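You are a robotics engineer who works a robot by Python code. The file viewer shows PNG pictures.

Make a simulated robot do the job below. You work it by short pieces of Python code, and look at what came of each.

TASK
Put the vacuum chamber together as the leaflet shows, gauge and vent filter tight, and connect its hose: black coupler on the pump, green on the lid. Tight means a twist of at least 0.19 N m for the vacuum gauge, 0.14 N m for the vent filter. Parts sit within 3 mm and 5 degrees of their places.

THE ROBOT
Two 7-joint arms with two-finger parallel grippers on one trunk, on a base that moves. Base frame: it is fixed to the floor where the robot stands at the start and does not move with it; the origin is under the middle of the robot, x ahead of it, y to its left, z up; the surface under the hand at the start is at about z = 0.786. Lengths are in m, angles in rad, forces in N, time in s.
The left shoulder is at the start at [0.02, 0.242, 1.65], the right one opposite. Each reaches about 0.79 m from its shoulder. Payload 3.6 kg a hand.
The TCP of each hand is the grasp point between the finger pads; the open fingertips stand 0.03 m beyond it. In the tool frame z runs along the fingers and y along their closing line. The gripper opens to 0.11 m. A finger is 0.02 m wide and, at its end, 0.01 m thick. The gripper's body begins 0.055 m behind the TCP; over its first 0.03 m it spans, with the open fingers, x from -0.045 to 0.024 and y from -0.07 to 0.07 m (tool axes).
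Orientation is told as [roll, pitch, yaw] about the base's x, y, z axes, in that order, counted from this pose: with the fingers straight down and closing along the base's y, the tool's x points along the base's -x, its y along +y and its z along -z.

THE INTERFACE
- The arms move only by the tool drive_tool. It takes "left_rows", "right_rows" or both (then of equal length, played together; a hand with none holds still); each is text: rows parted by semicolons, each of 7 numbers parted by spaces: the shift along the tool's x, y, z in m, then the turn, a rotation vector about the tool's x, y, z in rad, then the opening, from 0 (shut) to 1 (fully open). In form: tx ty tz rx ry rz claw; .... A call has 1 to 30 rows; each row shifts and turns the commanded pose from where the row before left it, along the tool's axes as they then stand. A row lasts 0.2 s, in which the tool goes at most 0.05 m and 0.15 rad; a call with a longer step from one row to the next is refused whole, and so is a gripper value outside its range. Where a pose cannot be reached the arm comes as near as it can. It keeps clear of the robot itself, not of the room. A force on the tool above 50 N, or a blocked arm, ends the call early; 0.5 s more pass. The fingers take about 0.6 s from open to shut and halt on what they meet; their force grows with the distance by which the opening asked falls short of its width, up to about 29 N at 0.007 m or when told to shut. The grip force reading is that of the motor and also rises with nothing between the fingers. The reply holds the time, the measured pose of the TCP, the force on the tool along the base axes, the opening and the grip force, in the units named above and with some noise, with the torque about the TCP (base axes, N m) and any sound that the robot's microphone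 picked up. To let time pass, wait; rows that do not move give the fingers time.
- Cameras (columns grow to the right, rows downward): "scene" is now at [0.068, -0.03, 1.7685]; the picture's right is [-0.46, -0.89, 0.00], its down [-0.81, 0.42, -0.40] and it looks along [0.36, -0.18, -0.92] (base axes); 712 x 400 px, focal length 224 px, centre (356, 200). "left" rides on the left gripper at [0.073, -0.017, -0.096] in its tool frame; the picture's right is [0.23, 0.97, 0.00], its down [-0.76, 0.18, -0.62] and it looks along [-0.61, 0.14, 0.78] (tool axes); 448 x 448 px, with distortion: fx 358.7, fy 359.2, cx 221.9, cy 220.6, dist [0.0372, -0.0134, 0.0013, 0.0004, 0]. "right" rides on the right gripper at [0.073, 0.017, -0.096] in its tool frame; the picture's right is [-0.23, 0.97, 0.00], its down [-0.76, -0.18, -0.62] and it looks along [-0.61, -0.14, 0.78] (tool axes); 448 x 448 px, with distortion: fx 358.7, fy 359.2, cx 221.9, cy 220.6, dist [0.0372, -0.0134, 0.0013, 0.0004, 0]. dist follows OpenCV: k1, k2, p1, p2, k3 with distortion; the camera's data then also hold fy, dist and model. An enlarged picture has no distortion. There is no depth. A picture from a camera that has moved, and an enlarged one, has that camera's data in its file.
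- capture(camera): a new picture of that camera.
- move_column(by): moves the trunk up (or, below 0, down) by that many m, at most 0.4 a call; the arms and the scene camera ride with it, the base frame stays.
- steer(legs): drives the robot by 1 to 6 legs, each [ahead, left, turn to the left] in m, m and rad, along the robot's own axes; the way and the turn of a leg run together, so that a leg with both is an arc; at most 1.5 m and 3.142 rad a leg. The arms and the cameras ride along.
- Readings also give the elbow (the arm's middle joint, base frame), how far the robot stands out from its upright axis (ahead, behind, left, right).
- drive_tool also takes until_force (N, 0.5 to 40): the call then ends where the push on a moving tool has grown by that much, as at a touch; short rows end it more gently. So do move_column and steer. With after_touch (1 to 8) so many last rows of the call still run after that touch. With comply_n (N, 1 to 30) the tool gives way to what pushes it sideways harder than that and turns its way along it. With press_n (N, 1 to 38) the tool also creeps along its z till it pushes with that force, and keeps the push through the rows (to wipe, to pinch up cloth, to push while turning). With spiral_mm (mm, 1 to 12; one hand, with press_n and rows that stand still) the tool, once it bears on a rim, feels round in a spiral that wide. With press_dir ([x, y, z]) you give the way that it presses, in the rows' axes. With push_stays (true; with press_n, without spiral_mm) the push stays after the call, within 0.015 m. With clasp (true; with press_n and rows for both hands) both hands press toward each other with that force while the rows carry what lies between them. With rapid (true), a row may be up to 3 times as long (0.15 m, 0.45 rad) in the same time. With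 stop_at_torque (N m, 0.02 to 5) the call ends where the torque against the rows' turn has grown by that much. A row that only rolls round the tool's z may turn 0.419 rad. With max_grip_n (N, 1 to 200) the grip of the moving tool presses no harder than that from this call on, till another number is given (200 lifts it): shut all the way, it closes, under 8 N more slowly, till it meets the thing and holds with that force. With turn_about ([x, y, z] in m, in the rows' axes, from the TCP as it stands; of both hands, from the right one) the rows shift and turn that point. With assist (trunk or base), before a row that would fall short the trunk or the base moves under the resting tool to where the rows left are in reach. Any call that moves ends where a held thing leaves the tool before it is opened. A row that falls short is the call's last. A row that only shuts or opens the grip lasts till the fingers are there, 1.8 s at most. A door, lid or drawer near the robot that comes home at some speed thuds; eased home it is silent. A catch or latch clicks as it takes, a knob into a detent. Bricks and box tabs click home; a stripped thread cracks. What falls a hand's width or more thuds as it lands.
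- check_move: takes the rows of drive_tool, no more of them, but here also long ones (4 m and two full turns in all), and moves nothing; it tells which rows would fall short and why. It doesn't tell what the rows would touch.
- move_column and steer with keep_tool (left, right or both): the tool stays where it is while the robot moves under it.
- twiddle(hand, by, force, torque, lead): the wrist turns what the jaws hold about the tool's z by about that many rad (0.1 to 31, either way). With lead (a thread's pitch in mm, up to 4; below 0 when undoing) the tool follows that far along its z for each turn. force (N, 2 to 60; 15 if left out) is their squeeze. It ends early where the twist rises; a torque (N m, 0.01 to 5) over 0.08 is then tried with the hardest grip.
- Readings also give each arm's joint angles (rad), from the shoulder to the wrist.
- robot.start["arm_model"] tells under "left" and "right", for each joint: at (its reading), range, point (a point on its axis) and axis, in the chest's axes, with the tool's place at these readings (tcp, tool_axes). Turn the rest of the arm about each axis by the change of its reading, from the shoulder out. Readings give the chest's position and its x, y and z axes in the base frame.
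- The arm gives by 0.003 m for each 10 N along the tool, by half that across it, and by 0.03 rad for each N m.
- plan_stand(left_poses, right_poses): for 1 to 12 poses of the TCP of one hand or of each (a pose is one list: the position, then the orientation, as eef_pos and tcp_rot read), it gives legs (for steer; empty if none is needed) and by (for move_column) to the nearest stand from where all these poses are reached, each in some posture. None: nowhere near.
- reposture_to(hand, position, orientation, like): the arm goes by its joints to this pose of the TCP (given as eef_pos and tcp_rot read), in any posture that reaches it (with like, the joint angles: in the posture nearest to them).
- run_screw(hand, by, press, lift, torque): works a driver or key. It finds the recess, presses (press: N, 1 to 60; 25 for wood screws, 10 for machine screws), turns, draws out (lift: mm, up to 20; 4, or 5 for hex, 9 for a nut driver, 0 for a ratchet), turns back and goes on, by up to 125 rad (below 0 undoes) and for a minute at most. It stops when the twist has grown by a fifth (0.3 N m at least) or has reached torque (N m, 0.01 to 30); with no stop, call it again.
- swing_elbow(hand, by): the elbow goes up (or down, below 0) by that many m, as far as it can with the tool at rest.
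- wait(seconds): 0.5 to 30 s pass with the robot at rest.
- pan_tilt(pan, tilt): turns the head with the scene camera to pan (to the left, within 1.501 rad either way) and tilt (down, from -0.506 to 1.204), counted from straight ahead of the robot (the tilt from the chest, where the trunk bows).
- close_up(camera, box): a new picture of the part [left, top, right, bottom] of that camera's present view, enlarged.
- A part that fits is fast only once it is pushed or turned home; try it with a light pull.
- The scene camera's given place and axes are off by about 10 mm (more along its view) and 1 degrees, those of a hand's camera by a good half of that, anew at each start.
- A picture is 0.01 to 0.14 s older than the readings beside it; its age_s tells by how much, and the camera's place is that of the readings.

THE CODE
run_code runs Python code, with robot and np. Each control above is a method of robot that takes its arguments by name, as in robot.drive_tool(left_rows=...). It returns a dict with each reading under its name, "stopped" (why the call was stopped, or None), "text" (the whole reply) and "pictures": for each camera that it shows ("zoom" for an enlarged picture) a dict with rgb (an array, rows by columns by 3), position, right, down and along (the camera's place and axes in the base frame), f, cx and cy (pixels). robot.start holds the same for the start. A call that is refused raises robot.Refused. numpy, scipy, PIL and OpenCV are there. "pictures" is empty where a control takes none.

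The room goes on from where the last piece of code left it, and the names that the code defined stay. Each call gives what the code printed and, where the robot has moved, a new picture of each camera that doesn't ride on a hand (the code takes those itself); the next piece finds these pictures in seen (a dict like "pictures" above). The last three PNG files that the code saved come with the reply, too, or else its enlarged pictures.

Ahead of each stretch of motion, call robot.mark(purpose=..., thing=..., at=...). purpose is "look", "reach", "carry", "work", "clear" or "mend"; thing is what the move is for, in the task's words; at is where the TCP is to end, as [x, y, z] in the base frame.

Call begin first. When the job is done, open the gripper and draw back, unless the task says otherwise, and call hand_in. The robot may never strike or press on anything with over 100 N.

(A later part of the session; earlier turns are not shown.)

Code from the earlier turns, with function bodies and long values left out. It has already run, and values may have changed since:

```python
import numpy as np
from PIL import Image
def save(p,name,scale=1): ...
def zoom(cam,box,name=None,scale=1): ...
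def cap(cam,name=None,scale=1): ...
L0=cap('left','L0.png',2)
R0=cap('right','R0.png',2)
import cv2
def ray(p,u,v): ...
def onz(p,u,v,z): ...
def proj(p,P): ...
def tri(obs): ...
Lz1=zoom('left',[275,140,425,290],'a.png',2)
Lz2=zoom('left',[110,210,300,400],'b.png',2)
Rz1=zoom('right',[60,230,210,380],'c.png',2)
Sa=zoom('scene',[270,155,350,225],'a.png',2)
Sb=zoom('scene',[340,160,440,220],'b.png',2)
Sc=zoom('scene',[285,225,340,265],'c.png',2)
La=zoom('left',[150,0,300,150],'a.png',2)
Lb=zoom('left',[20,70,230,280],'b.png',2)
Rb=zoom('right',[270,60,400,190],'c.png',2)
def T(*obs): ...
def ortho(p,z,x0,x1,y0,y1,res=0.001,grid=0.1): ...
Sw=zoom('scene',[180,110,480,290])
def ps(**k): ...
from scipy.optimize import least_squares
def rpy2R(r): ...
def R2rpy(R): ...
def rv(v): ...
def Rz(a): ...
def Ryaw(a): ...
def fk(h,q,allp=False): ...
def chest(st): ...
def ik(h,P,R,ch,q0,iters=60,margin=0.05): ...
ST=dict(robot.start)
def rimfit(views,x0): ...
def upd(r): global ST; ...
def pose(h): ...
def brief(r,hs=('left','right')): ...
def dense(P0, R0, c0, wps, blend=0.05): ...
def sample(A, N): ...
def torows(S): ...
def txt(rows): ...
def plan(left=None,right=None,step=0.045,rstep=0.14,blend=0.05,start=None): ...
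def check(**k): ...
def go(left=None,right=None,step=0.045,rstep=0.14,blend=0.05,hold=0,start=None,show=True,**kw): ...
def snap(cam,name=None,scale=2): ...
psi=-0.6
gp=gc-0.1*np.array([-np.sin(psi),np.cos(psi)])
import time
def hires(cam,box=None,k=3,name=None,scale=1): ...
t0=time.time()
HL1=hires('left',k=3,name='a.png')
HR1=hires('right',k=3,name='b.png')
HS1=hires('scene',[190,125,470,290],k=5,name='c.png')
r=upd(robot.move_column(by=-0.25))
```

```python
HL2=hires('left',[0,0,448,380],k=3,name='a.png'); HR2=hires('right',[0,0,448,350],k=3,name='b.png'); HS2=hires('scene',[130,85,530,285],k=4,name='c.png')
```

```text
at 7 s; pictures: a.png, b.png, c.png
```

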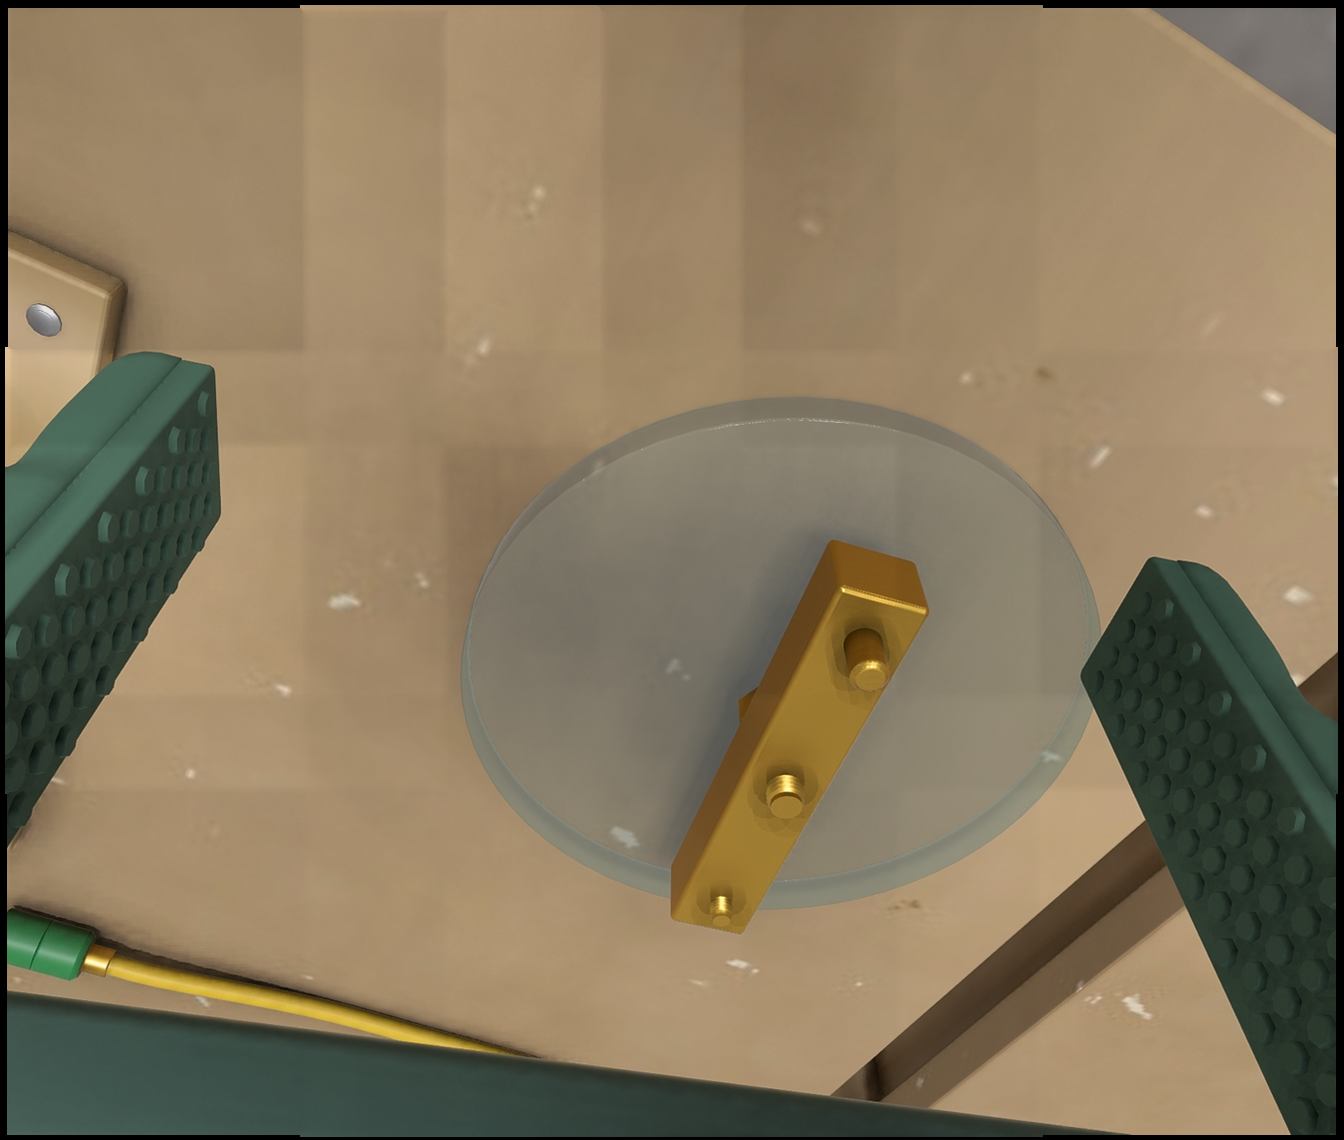

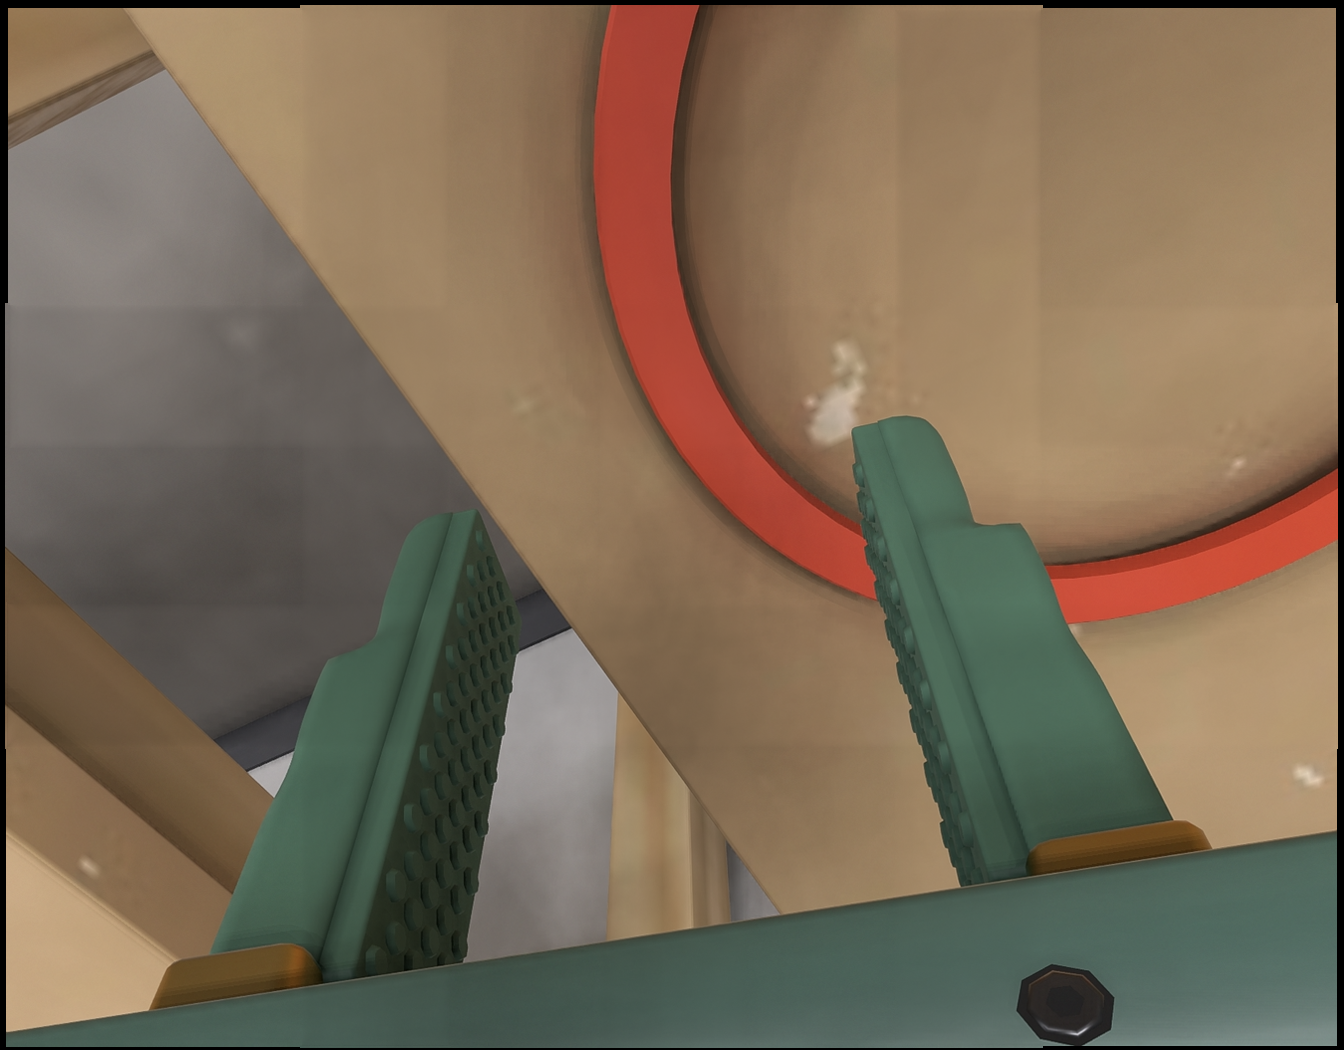

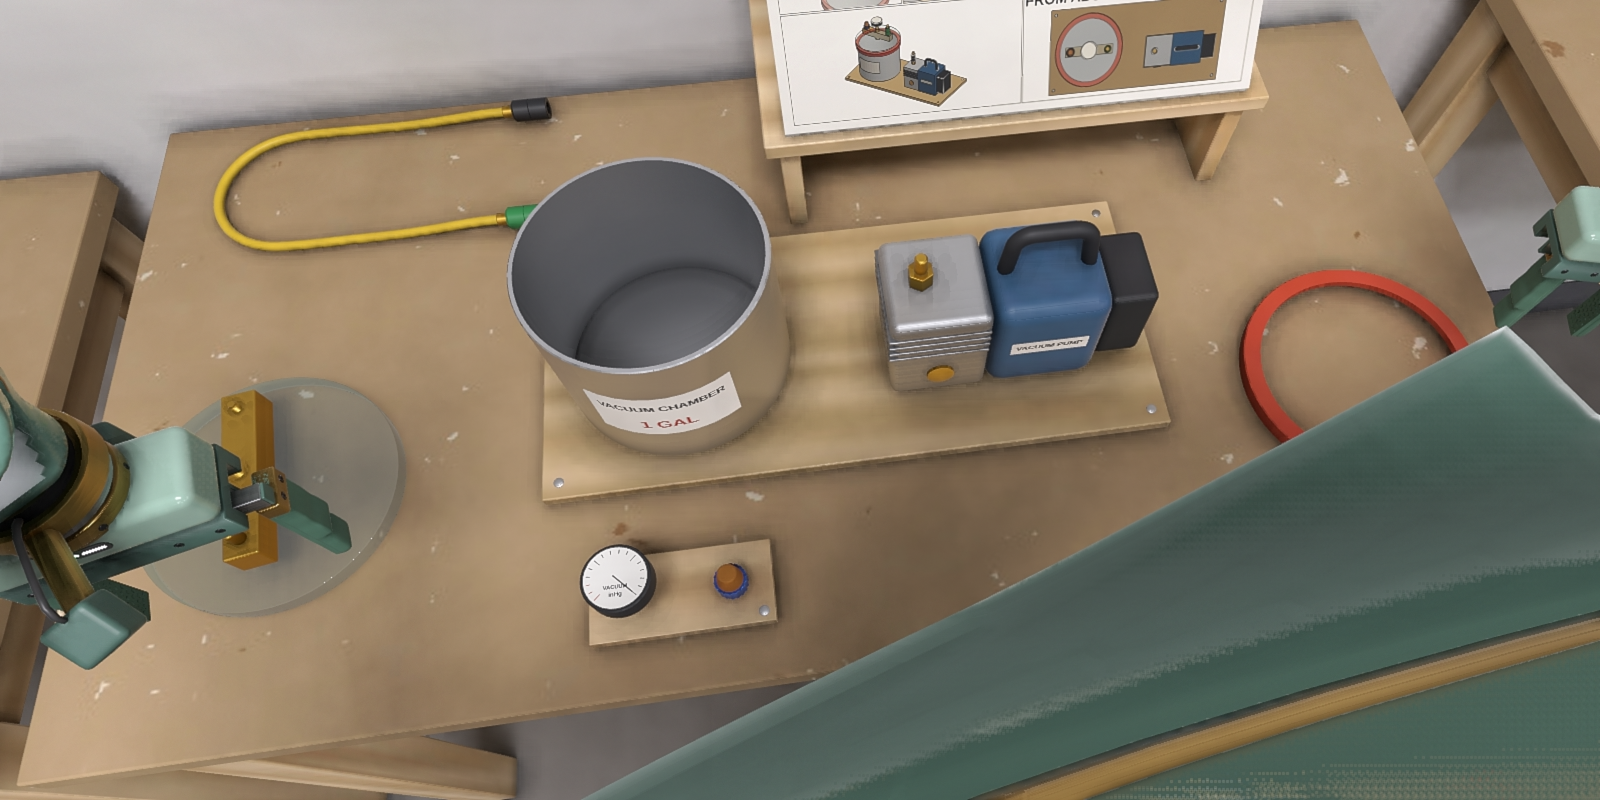

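```python
for p in (La,Lb,Lz1,Lz2): p['cam']='left'; p['tool']=L0['tool']
for p in (Rb,Rz1): p['cam']='right'; p['tool']=R0['tool']
for p in (Sa,Sb,Sc,Sw): p['cam']='scene'
CAL={c:np.zeros(6) for c in('left','right','scene')}   # shift (camera axes), turn (camera axes)
def corr(p,c=None,dv=None):
    c=CAL[p['cam']] if c is None else c
    if dv is not None: c=c+dv
    Rc=np.array([p['right'],p['down'],p['along']],float).T
    U,_,Vt=np.linalg.svd(Rc); Rc=U@Vt
    q=dict(p); q['position']=np.array(p['position'])+Rc@c[:3]; Rn=Rc@rv(c[3:])
    q['right'],q['down'],q['along']=Rn.T
    return q
VW=dict(HL1=HL1,HL2=HL2,L0=L0,La=La,Lb=Lb,Lz1=Lz1,Lz2=Lz2,HS1=HS1,HS2=HS2,HR1=HR1,HR2=HR2,R0=R0,Rb=Rb)
GRP=dict(La='L0',Lb='L0',Lz1='L0',Lz2='L0',Rb='R0')
half={'L0','La','Lb','Lz1','Lz2','R0','Rb'}
OBS={
'tA':dict(HL1=(463,321),HL2=(343,601),HS1=(367,401),HS2=(437,388),L0=(532,368)),
'tB':dict(HL1=(643,516),HL2=(624,837),HS1=(240,411),HS2=(306,394),Lz1=(181,602)),
'tC':dict(HL1=(724,631),HL2=(738,965),HS1=(164,375),HS2=(223,356),Lz1=(266,801)),
'tD':dict(HL1=(1046,168),HL2=(1273,397),HS1=(116,699),HS2=(155,692)),
'tF':dict(HL1=(1080,314),HL2=(1297,595),HS1=(48,653)),
'tG':dict(HL1=(943,210),HL2=(1100,456),HS1=(160,650),HS2=(205,638)),
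'tH':dict(HL1=(323,741),HS1=(373,161),HS2=(455,157),Lz2=(332,412)),
'tI':dict(HL1=(135,688),HS1=(516,170),Lz2=(62,322)),
'tJ':dict(HL1=(659,923),HS1=(89,136),HS2=(171,133),Lz2=(762,681)),
'tK':dict(HL1=(1283,144),HS2=(19,785)),
'screwNL':dict(HL1=(301,112),HL2=(44,320),HS1=(489,497),HS2=(558,482),La=(525,739)),
'tstain':dict(La=(457,443),HS1=(549,542),HS2=(620,528)),
'tbrown':dict(HR1=(902,393),HS1=(1271,241),HS2=(1357,234)),
'tw1':dict(HR1=(1066,418),HR2=(1307,775)),
'tbig':dict(HR1=(759,158),HR2=(835,415),HS2=(1419,346)),
'tw2':dict(HR1=(1116,51),R0=(89,113),HS1=(1174,345)),
'tw4':dict(HR1=(991,190),HR2=(1238,464)),
'tFR':dict(HR1=(908,827),HS1=(1282,9),HS2=(1356,21)),
'tw3':dict(HR1=(806,623),HS1=(1330,146),HS2=(1412,144)),
'screwNR':dict(R0=(314,9),HS1=(1060,423),HS2=(1151,408)),
'screwFR':dict(R0=(314,360),HS1=(1011,220),HS2=(1096,212)),
'tspot':dict(R0=(182,105),HS1=(1125,359),HS2=(1214,352)),
'pnip':dict(Rb=(525,703),HS1=(835,294),HS2=(921,258)),
'gauge':dict(La=(590,217),HS1=(549,594),HS2=(613,576)),
'studG':dict(HL1=(748,435),HL2=(786,804),Lz1=(499,540),HS1=(186,488)),
'studF':dict(HL1=(708,534),HL2=(721,919),Lz1=(367,689),HS1=(181,428),HS2=(233,407)),
'studN':dict(HL1=(794,327),HL2=(870,678),HS1=(188,553),HS2=(229,538)),
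'label1':dict(Lb=(720,372),HL1=(60,175),HS1=(521,419),HS2=(583,389)),
'label2':dict(Lb=(735,276),HL1=(125,137)),
}
def uvof(v,uv): return np.array(uv,float)/(2 if v in half else 1)
# nominal finger corners
for h,H,gap in(('left',HL1,0.1101),('right',HR1,0.0493)):
    P,R=H['tool']; print(h,proj(H,[P+R@np.array([x,y*gap/2,0.03]) for y in(-1,1) for x in(0.01,-0.01)]))
FING=[]
def BA(verbose=True):
    names=list(OBS); groups=sorted({GRP.get(v,v) for o in OBS.values() for v in o}); cams=['left','right','scene']
    X0=[]
    for n in names:
        ob=[(corr(VW[v]),*uvof(v,uv)) for v,uv in OBS[n].items()]
        X0.append(onz(*ob[0],0.786) if n[0]=='t' else tri(ob)[0])
    x0=np.r_[np.concatenate([CAL[c] for c in cams]),np.zeros(6*len(groups)),0.786,np.ravel(X0)]
    ng=len(groups)
    def unpack(x): return dict(zip(cams,x[:18].reshape(3,6))),dict(zip(groups,x[18:18+6*ng].reshape(-1,6))),x[18+6*ng],dict(zip(names,x[19+6*ng:].reshape(-1,3)))
    def res(x,lab=None):
        C,G,zt,X=unpack(x); out=[]
        V={v:corr(VW[v],C[VW[v]['cam']],G[GRP.get(v,v)]) for v in {v for o in OBS.values() for v in o}}
        for n in names:
            for v,uv in OBS[n].items():
                e=(proj(V[v],X[n])[0]-uvof(v,uv))/V[v]['f']/0.0013; out+=list(e)
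                if lab is not None: lab.append((n,v,np.round(e,1)))
            if n[0]=='t': out.append((X[n][2]-zt)/0.0002)
        for v,pt,uv,sg in FING:
            P,R=VW[v]['tool']; e=(proj(corr(VW[v],C[VW[v]['cam']]),P+R@np.array(pt))[0]-uvof(v,uv))/VW[v]['f']/sg; out+=list(e)
            if lab is not None: lab.append(('fing',v,np.round(e,1)))
        for c in cams: out+=list(C[c]/(np.r_[[.007,.007,.01],[.012]*3] if c=='scene' else np.r_[[.004]*3,[.007]*3]))
        for g in groups: out+=list(G[g]/np.r_[[.0006]*3,[.0015]*3])
        out.append((zt-0.786)/0.002)
        return np.array(out)
    s=least_squares(res,x0,loss='soft_l1',f_scale=2,x_scale=0.001)
    C,G,zt,X=unpack(s.x); lab=[]; res(s.x,lab)
    cov=np.linalg.inv(s.jac.T@s.jac); sd=np.sqrt(np.diag(cov))
    for i,c in enumerate(cams): CAL[c]=C[c]; print(c,C[c],'+-',sd[6*i:6*i+6])
    print('zt',zt,'rms',np.sqrt(np.mean(s.fun**2)))
    print('big',[l for l in lab if np.abs(l[2]).max()>2.5])
    if verbose:
        for n in names:
            if n[0]!='t': print(n,X[n])
    return X,G
X,G=BA()
```

```text
left [[ 229.1575  368.4851]
 [ 232.0328  507.3053]
 [1060.1334  543.125 ]
 [ 999.2387  655.0325]]
right [[475.3868 491.6979]
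 [521.4244 610.0283]
 [843.3536 414.1552]
 [861.504  544.2636]]
left [-0.0005 -0.0053  0.0067 -0.     -0.0093 -0.0005] +- [0.0025 0.0025 0.0025 0.0026 0.0031 0.0028]
right [ 0.0002  0.0004 -0.0086  0.0018  0.0009  0.0006] +- [0.0025 0.0025 0.002  0.0035 0.0037 0.0032]
scene [-0.0031 -0.0011  0.0028 -0.0037  0.0118  0.0044] +- [0.003  0.0029 0.0027 0.0026 0.0027 0.0029]
zt 0.7865720131956667 rms 3.7102204704621307
big [('tA', 'HS1', array([11.4, 33.9])), ('tA', 'HS2', array([12.7, 41.4])), ('tC', 'HS1', array([-4.7, -4.1])), ('tI', 'HS1', array([-14.7, -20.6])), ('studN', 'HS2', array([-1.6, -4.7]))]
screwNL [0.4752 0.0961 0.7972]
screwNR [ 0.2984 -0.3969  0.8024]
screwFR [ 0.5052 -0.4713  0.7998]
pnip [ 0.4499 -0.2403  0.9376]
gauge [0.3526 0.0751 0.8516]
studG [0.5814 0.3163 0.8458]
studF [0.6395 0.3054 0.8457]
studN [0.5217 0.3267 0.8538]
label1 [0.4825 0.0359 0.9036]
label2 [0.4827 0.0358 0.8435]
at 7 s; pictures: none, as the robot has not moved
```

```python
for n,v in(('tA','HS1'),('tA','HS2'),('tI','HS1'),('studN','HS2'),('tC','HS1')): OBS[n].pop(v)
FING=[('HL1',(1,-1,.1101),(215,367)),('HL1',(-1,-1,.1101),(221,516)),('HL1',(1,1,.1101),(1153,557)),('HL1',(-1,1,.1101),(1080,677)),
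('HR1',(1,-1,.0493),(475,510)),('HR1',(-1,-1,.0493),(521,622)),('HR1',(1,1,.0493),(852,429)),
('R0',(1,-1,.1101),(178,369)),('R0',(-1,-1,.1101),(217,438)),('Rb',(1,1,.1101),(665,446)),('Rb',(-1,1,.1101),(661,750))]
FP=np.array([0.01,0.001,0.03])
def BA(verbose=True):
    global FP
    names=list(OBS); groups=sorted({GRP.get(v,v) for o in OBS.values() for v in o}); cams=['left','right','scene']
    X0=[]
    for n in names:
        ob=[(corr(VW[v]),*uvof(v,uv)) for v,uv in OBS[n].items()]
        X0.append(onz(*ob[0],0.786) if n[0]=='t' else tri(ob)[0])
    x0=np.r_[np.concatenate([CAL[c] for c in cams]),np.zeros(6*len(groups)),0.786,FP,np.ravel(X0)]
    ng=len(groups)
    def unpack(x): return dict(zip(cams,x[:18].reshape(3,6))),dict(zip(groups,x[18:18+6*ng].reshape(-1,6))),x[18+6*ng],x[19+6*ng:22+6*ng],dict(zip(names,x[22+6*ng:].reshape(-1,3)))
    def res(x,lab=None):
        C,G,zt,fp,X=unpack(x); out=[]
        V={v:corr(VW[v],C[VW[v]['cam']],G[GRP.get(v,v)]) for v in {v for o in OBS.values() for v in o}}
        for n in names:
            for v,uv in OBS[n].items():
                e=(proj(V[v],X[n])[0]-uvof(v,uv))/V[v]['f']/0.0013; out+=list(e)
                if lab is not None: lab.append((n,v,np.round(e,1)))
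            if n[0]=='t': out.append((X[n][2]-zt)/0.0002)
        for v,(sx,sy,gap),uv in FING:
            h=VW[v]['cam']; q=dict(VW[v]); q.update(NOM[h]); q=corr(q,C[h])
            e=(proj(q,[sx*fp[0],sy*(gap/2+fp[1]),fp[2]])[0]-uvof(v,uv))/q['f']/0.002; out+=list(e)
            if lab is not None: lab.append(('fing',v,np.round(e,1)))
        out+=list((fp-[0.01,0.001,0.03])/[0.001,0.001,0.0007])
        for c in cams: out+=list(C[c]/(np.r_[[.007,.007,.015],[.012]*3] if c=='scene' else np.r_[.004,.004,.009,[.007]*3]))
        for g in groups: out+=list(G[g]/np.r_[[.0006]*3,[.0015]*3])
        out.append((zt-0.786)/0.002)
        return np.array(out)
    s=least_squares(res,x0,loss='soft_l1',f_scale=2,x_scale=0.001)
    C,G,zt,FP,X=unpack(s.x); lab=[]; res(s.x,lab)
    cov=np.linalg.inv(s.jac.T@s.jac); sd=np.sqrt(np.diag(cov))
    for i,c in enumerate(cams): CAL[c]=C[c]; print(c,C[c],'+-',sd[6*i:6*i+6])
    print('zt',zt,'fp',FP,'rms',np.sqrt(np.mean(s.fun**2)))
    print('big',[l for l in lab if np.abs(l[2]).max()>2.2])
    if verbose:
        for n in names:
            if n[0]!='t': print(n,X[n])
    return X,G
def intool(p):
    P,R=p['tool']; return dict(position=R.T@(np.array(p['position'])-P),right=R.T@np.array(p['right']),down=R.T@np.array(p['down']),along=R.T@np.array(p['along']))
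for p in(L0,HL1,HL2,R0,HR1,HR2): print(intool(p))
NOM={h:{k:np.mean([intool(p)[k] for p in ps_],0) for k in('position','right','down','along')} for h,ps_ in(('left',(L0,HL1,HL2)),('right',(R0,HR1,HR2)))}
X,G=BA()
```

```text
{'position': array([ 0.0726, -0.0159, -0.097 ]), 'right': array([0.2269, 0.9738, 0.    ]), 'down': array([-0.7618,  0.1774, -0.6231]), 'along': array([-0.6068,  0.1414,  0.7822])}
{'position': array([ 0.0748, -0.0153, -0.095 ]), 'right': array([0.2275, 0.9738, 0.0008]), 'down': array([-0.7606,  0.1782, -0.6244]), 'along': array([-0.6081,  0.1413,  0.7811])}
{'position': array([ 0.0725, -0.0147, -0.0956]), 'right': array([0.2262, 0.9741, 0.0024]), 'down': array([-0.7615,  0.1784, -0.6233]), 'along': array([-0.6075,  0.1393,  0.7819])}
{'position': array([ 0.0744,  0.018 , -0.0952]), 'right': array([-0.2282,  0.9737, -0.0008]), 'down': array([-0.7608, -0.1789, -0.6238]), 'along': array([-0.6075, -0.1417,  0.7815])}
{'position': array([ 0.0743,  0.0161, -0.0966]), 'right': array([-0.226 ,  0.9741, -0.0022]), 'down': array([-0.7612, -0.1781, -0.6236]), 'along': array([-0.6078, -0.1394,  0.7817])}
{'position': array([ 0.0723,  0.0174, -0.0972]), 'right': array([-0.2263,  0.9741,  0.0004]), 'down': array([-0.7615, -0.1768, -0.6236]), 'along': array([-0.6073, -0.1414,  0.7818])}
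left [-0.003  -0.0043  0.0127  0.0003 -0.0128  0.0029] +- [0.0004 0.0006 0.001  0.0024 0.0027 0.0016]
right [-0.0013 -0.001  -0.0036  0.0013 -0.0016  0.0044] +- [0.0005 0.0007 0.0012 0.0032 0.0032 0.0017]
scene [-0.0047 -0.003   0.0078 -0.004   0.0146  0.0089] +- [0.002  0.002  0.0015 0.0025 0.0022 0.0019]
zt 0.7818130892280704 fp [0.0097 0.0013 0.0295] rms 0.5099940096695061
big [('tspot', 'HS2', array([-0.9, -2.4]))]
screwNL [0.4794 0.0933 0.7931]
screwNR [ 0.3002 -0.3993  0.7975]
screwFR [ 0.5069 -0.4748  0.7949]
pnip [ 0.4528 -0.2432  0.9325]
gauge [0.3573 0.0731 0.8461]
studG [0.587  0.3131 0.8413]
studF [0.645  0.3018 0.8413]
studN [0.5271 0.3236 0.8501]
label1 [0.4865 0.0331 0.8997]
label2 [0.4867 0.033  0.8397]
at 7 s; pictures: none, as the robot has not moved
```

```python
rs_=[robot.capture(camera='right') for i in range(6)]
print(rs_[0].keys()); print(rs_[0]['text'])
for r in rs_: print(r.get('right_eef_pos'),r.get('right_tcp_rot'),r['pictures']['right']['position'],r['pictures']['right']['along'])
def redmask(p):
    a=p['rgb'].astype(int); return ((a[...,0]-a[...,1])>75)&(a[...,1]<110)&(a[...,2]<100)
def edgepts(mask,other=None):
    cs,_=cv2.findContours(mask.astype(np.uint8),cv2.RETR_LIST,cv2.CHAIN_APPROX_NONE)
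    return np.vstack([c[:,0,:] for c in cs if len(c)>200]).astype(float)
def onzN(p,uv,z):
    uv=np.array(uv,float); d=np.array(p['along'])[None]+((uv[:,0]-p['cx'])/p['f'])[:,None]*np.array(p['right'])+((uv[:,1]-p['cy'])/p['f'])[:,None]*np.array(p['down'])
    o=np.array(p['position']); return o+d*((z-o[2])/d[:,2])[:,None]
def CV(v): return corr(VW[v],None,G.get(GRP.get(v,v)))
E={v:edgepts(redmask(VW[v]))[::5] for v in('HR1','HR2','HS2')}
import matplotlib; matplotlib.use('Agg'); import matplotlib.pyplot as plt
fig,ax=plt.subplots(1,1,figsize=(10,10))
for v in E:
    P=onzN(CV(v),E[v],0.797); ax.plot(-P[:,1],P[:,0],'.',ms=2,label=v)
ax.set_xlim(.45,.73); ax.set_ylim(.12,.39); ax.set_aspect('equal'); ax.grid(); ax.legend(); fig.savefig('a.png')
```

```text
dict_keys(['stopped', 'text', 'taken', 'pictures'])
taken
None None [ 0.1396 -0.6173  1.0175] [ 0.42   -0.4607 -0.7819]
None None [ 0.1396 -0.6173  1.0175] [ 0.42   -0.4607 -0.7819]
None None [ 0.1396 -0.6173  1.0175] [ 0.42   -0.4607 -0.7819]
None None [ 0.1396 -0.6173  1.0175] [ 0.42   -0.4607 -0.7819]
None None [ 0.1396 -0.6173  1.0175] [ 0.42   -0.4607 -0.7819]
None None [ 0.1396 -0.6173  1.0175] [ 0.42   -0.4607 -0.7819]
Traceback (most recent call last):
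  File "code18", line 14, in <module>
    import matplotlib; matplotlib.use('Agg'); import matplotlib.pyplot as plt
    ^^^^^^^^^^^^^^^^^
ModuleNotFoundError: No module named 'matplotlib'
at 7 s; pictures: none, as the robot has not moved
```

```python
def circ3(c,r,z,n=180):
    a=np.linspace(0,2*np.pi,n); return np.c_[c[0]+r*np.cos(a),c[1]+r*np.sin(a),np.full(n,z)]
def draw(p,curves,name,crop=None,scale=1,pts=None):
    im=np.ascontiguousarray(p['rgb'].copy())
    if scale!=1: im=cv2.resize(im,None,fx=scale,fy=scale,interpolation=cv2.INTER_CUBIC)
    cols=[(0,255,255),(255,255,0),(0,255,0),(255,0,255),(0,128,255),(255,255,255)]
    for i,c in enumerate(curves):
        c=np.atleast_2d(c); dep=(c-np.array(p['position']))@np.array(p['along'])
        uv=(proj(p,c[dep>0.01])+0.5)*scale-0.5
        for u,v in uv:
            if abs(u)<1e4 and abs(v)<1e4: cv2.circle(im,(int(round(u)),int(round(v))),1 if len(c)>8 else 3,cols[i%6],-1)
    if crop is not None: im=im[int(crop[1]*scale):int(crop[3]*scale),int(crop[0]*scale):int(crop[2]*scale)]
    Image.fromarray(im).save(name)
# hand-picked top-face edges
outer={'HR1':[(626,20),(645,120),(700,210),(780,270),(870,291),(980,271),(1080,205),(1150,110),(1190,20)],'HR2':[(610,10),(594,170),(606,300),(650,420),(730,520),(860,598),(1090,624),(1200,602),(1330,545)]}
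inner={'HR1':[(665,20),(685,110),(730,185),(800,242),(880,257)],'HR2':[(697,10),(671,170),(682,290),(720,400),(790,490)]}
def snapedge(v,uv):
    Ee=edgepts(redmask(VW[v])); return np.array([Ee[np.argmin(np.linalg.norm(Ee-np.array(q),axis=1))] for q in uv])
outer={v:snapedge(v,q) for v,q in outer.items()}; inner={v:np.array(q,float) for v,q in inner.items()}
def res(x):
    o=[]
    for D,r in((outer,x[3]),(inner,x[4])):
        for v,q in D.items():
            P=onzN(CV(v),q,x[2]); o+=list(np.hypot(P[:,0]-x[0],P[:,1]-x[1])-r)
    return o
s=least_squares(res,[.25,-.59,.797,.108,.092]); print(s.x,np.std(s.fun))
g=s.x
cur=[circ3(g,g[3],g[2]),circ3(g,g[4],g[2]),circ3(g,g[4],0.782),circ3(g,g[3],0.782)]
draw(CV('HR2'),cur,'a.png'); draw(CV('HS2'),cur,'b.png',crop=[1200,230,1550,480],scale=3)
```

```text
[ 0.2448 -0.5956  0.7972  0.1071  0.0924] 0.0004149008279966725
at 7 s; pictures: a.png, b.png
```

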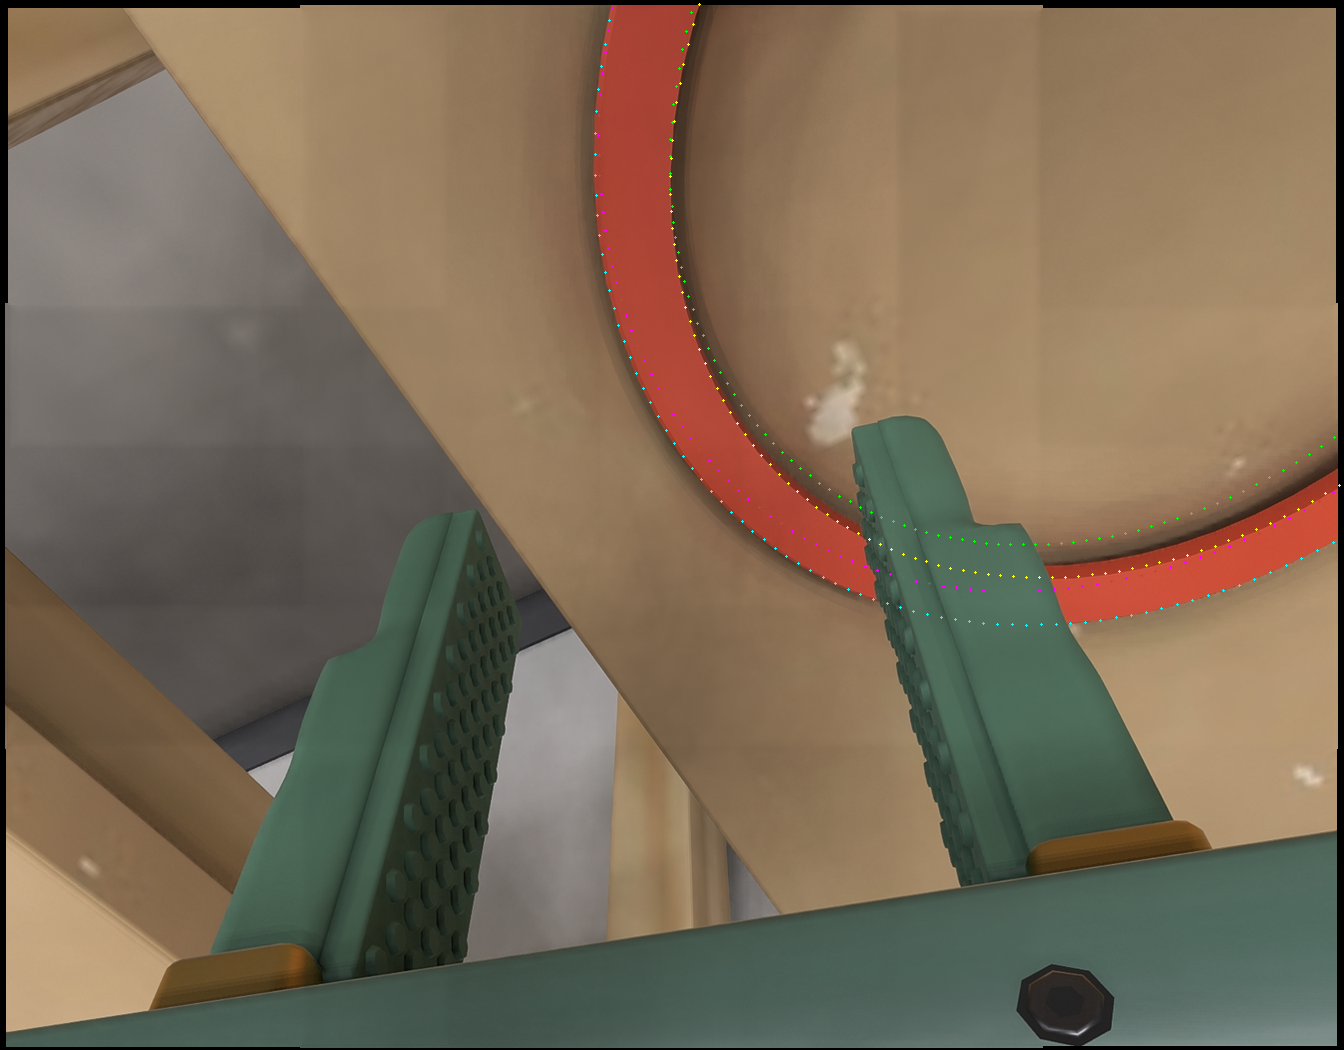

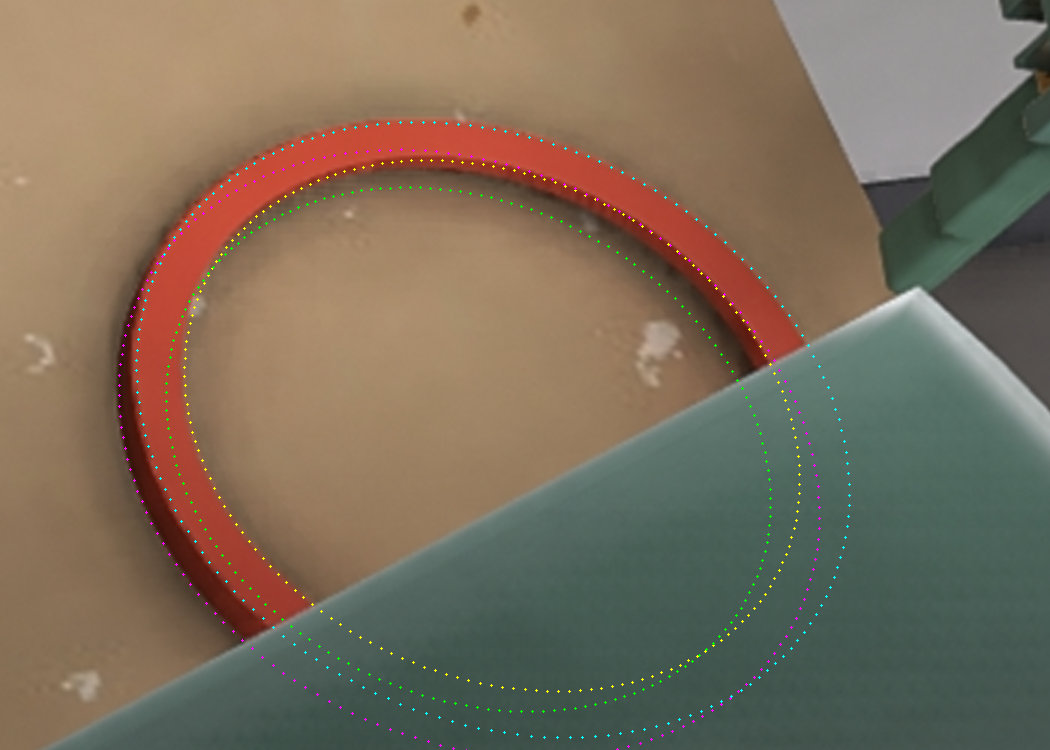

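```python
robot.mark(purpose='reach',thing='gasket',at=[0.188,-0.678,0.816])
r=upd(robot.move_column(by=-0.075,keep_tool='left')); print(r['text'])
HR3=hires('right',[75,0,373,298],k=3,name='a.png'); VW['HR3']=HR3
print(intool(HR3))
def toolfromcam(h,p=None):
    if p is None: p=robot.capture(camera=h)['pictures'][h]
    N=NOM[h]; A=np.array([N['right'],N['down'],N['along']]).T; B=np.array([p['right'],p['down'],p['along']]).T
    U,_,Vt=np.linalg.svd(B@np.linalg.inv(A)); R=U@Vt
    return np.array(p['position'])-R@N['position'],R
for h in('left','right'):
    P,R=toolfromcam(h); print(h,P,R2rpy(R))
draw(corr(HR3),cur,'b.png')
```

```text
t: 8.4
left_eef_pos: [0.4198, 0.2597, 0.9911]
left_tcp_rot: [-0.002, -0.001, -0.098]
left_contact_force: [-0.5, -0.1, -0.2]
left_ft_torque: [0.0, -0.03, -0.03]
left_finger_gap: 0.1101
left_gripper_force: 0.0
left_joint angles: [0.469, 0.503, -0.391, 1.859, 1.801, -2.677, 1.562]
left_elbow: [0.1773, 0.3822, 1.0782]
right_eef_pos: [0.1906, -0.6734, 0.8447]
right_tcp_rot: [0.001, -0.001, -0.601]
right_contact_force: [-0.6, 0.4, 0.0]
right_ft_torque: [0.01, 0.01, -0.02]
right_finger_gap: 0.0493
right_gripper_force: 0.1
right_joint angles: [-0.379, 0.939, 0.353, 1.112, 1.511, -1.421, 0.389]
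right_elbow: [-0.014, -0.501, 1.1499]
trunk travel left (down, up): [-0.438, 0.325]
robot x, y, heading: [-0.0023, -0.0012, 0.001]
stands out: [0.469, 0.27, 0.456, 0.733]
chest position: [0.0199, -0.0002, 1.3252]
chest axes: [[0.9986, 0.0, -0.0529], [0.0, 1.0, 0.0001], [0.0529, -0.0001, 0.9986]]
head pan, tilt: [-0.473, 1.157]
{'position': array([ 0.0719,  0.0171, -0.0976]), 'right': array([-0.2264,  0.9741, -0.0001]), 'down': array([-0.7627, -0.1772, -0.622 ]), 'along': array([-0.6059, -0.1408,  0.7831])}
left [0.4208 0.2601 0.9909] [-0.0033 -0.0028 -0.0972]
right [ 0.1918 -0.6744  0.8458] [ 0.0007  0.0013 -0.6004]
at 9 s; pictures: scene, a.png, b.png
```

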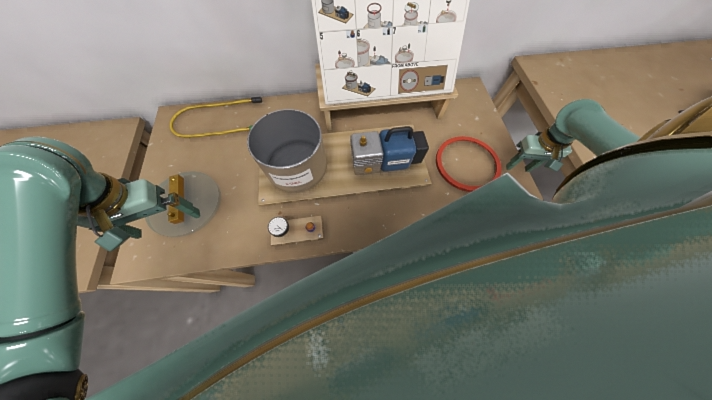

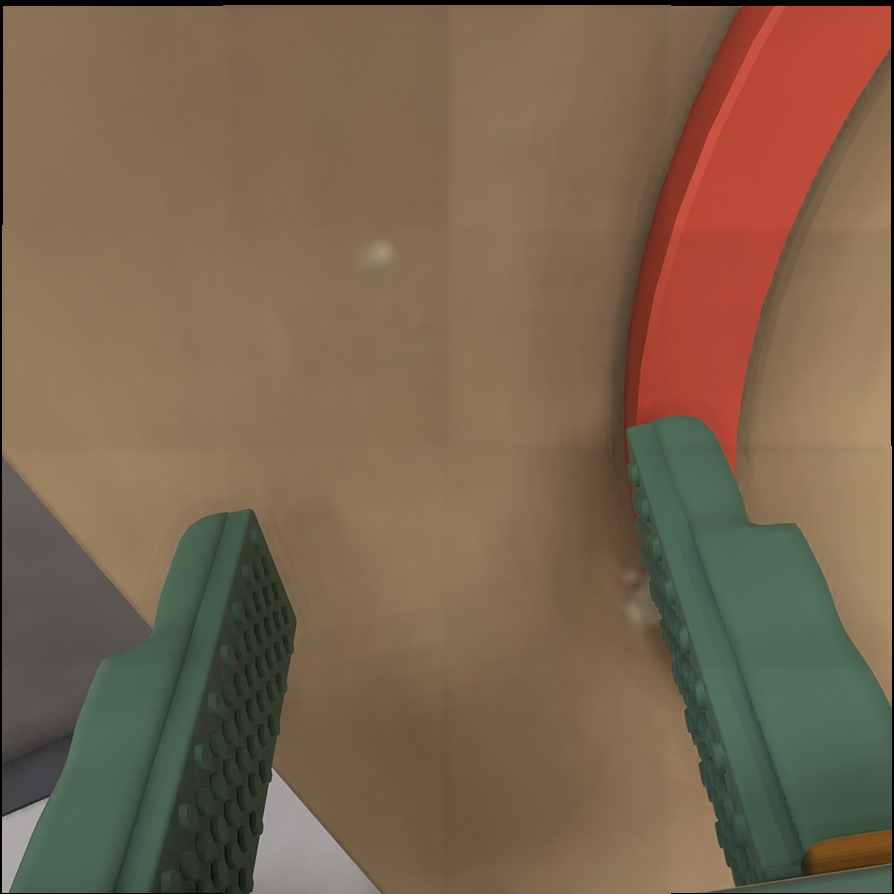

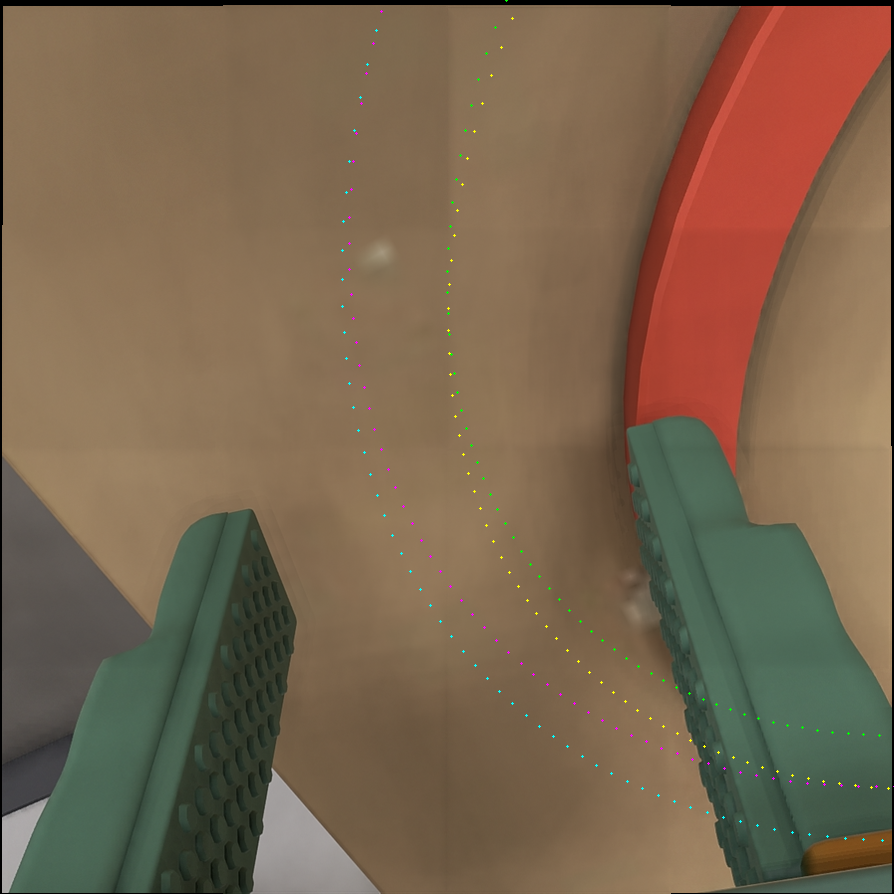

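```python
HS3=hires('scene',[140,85,560,270],k=4,name='a.png'); VW['HS3']=HS3
HR3=hires('right',[0,0,448,350],k=3); VW['HR3']=HR3
draw(corr(HS3),cur,'b.png',crop=[1120,150,1600,500],scale=3)
save(HR3,'c.png')
```

```text
at 9 s; pictures: a.png, b.png, c.png
```

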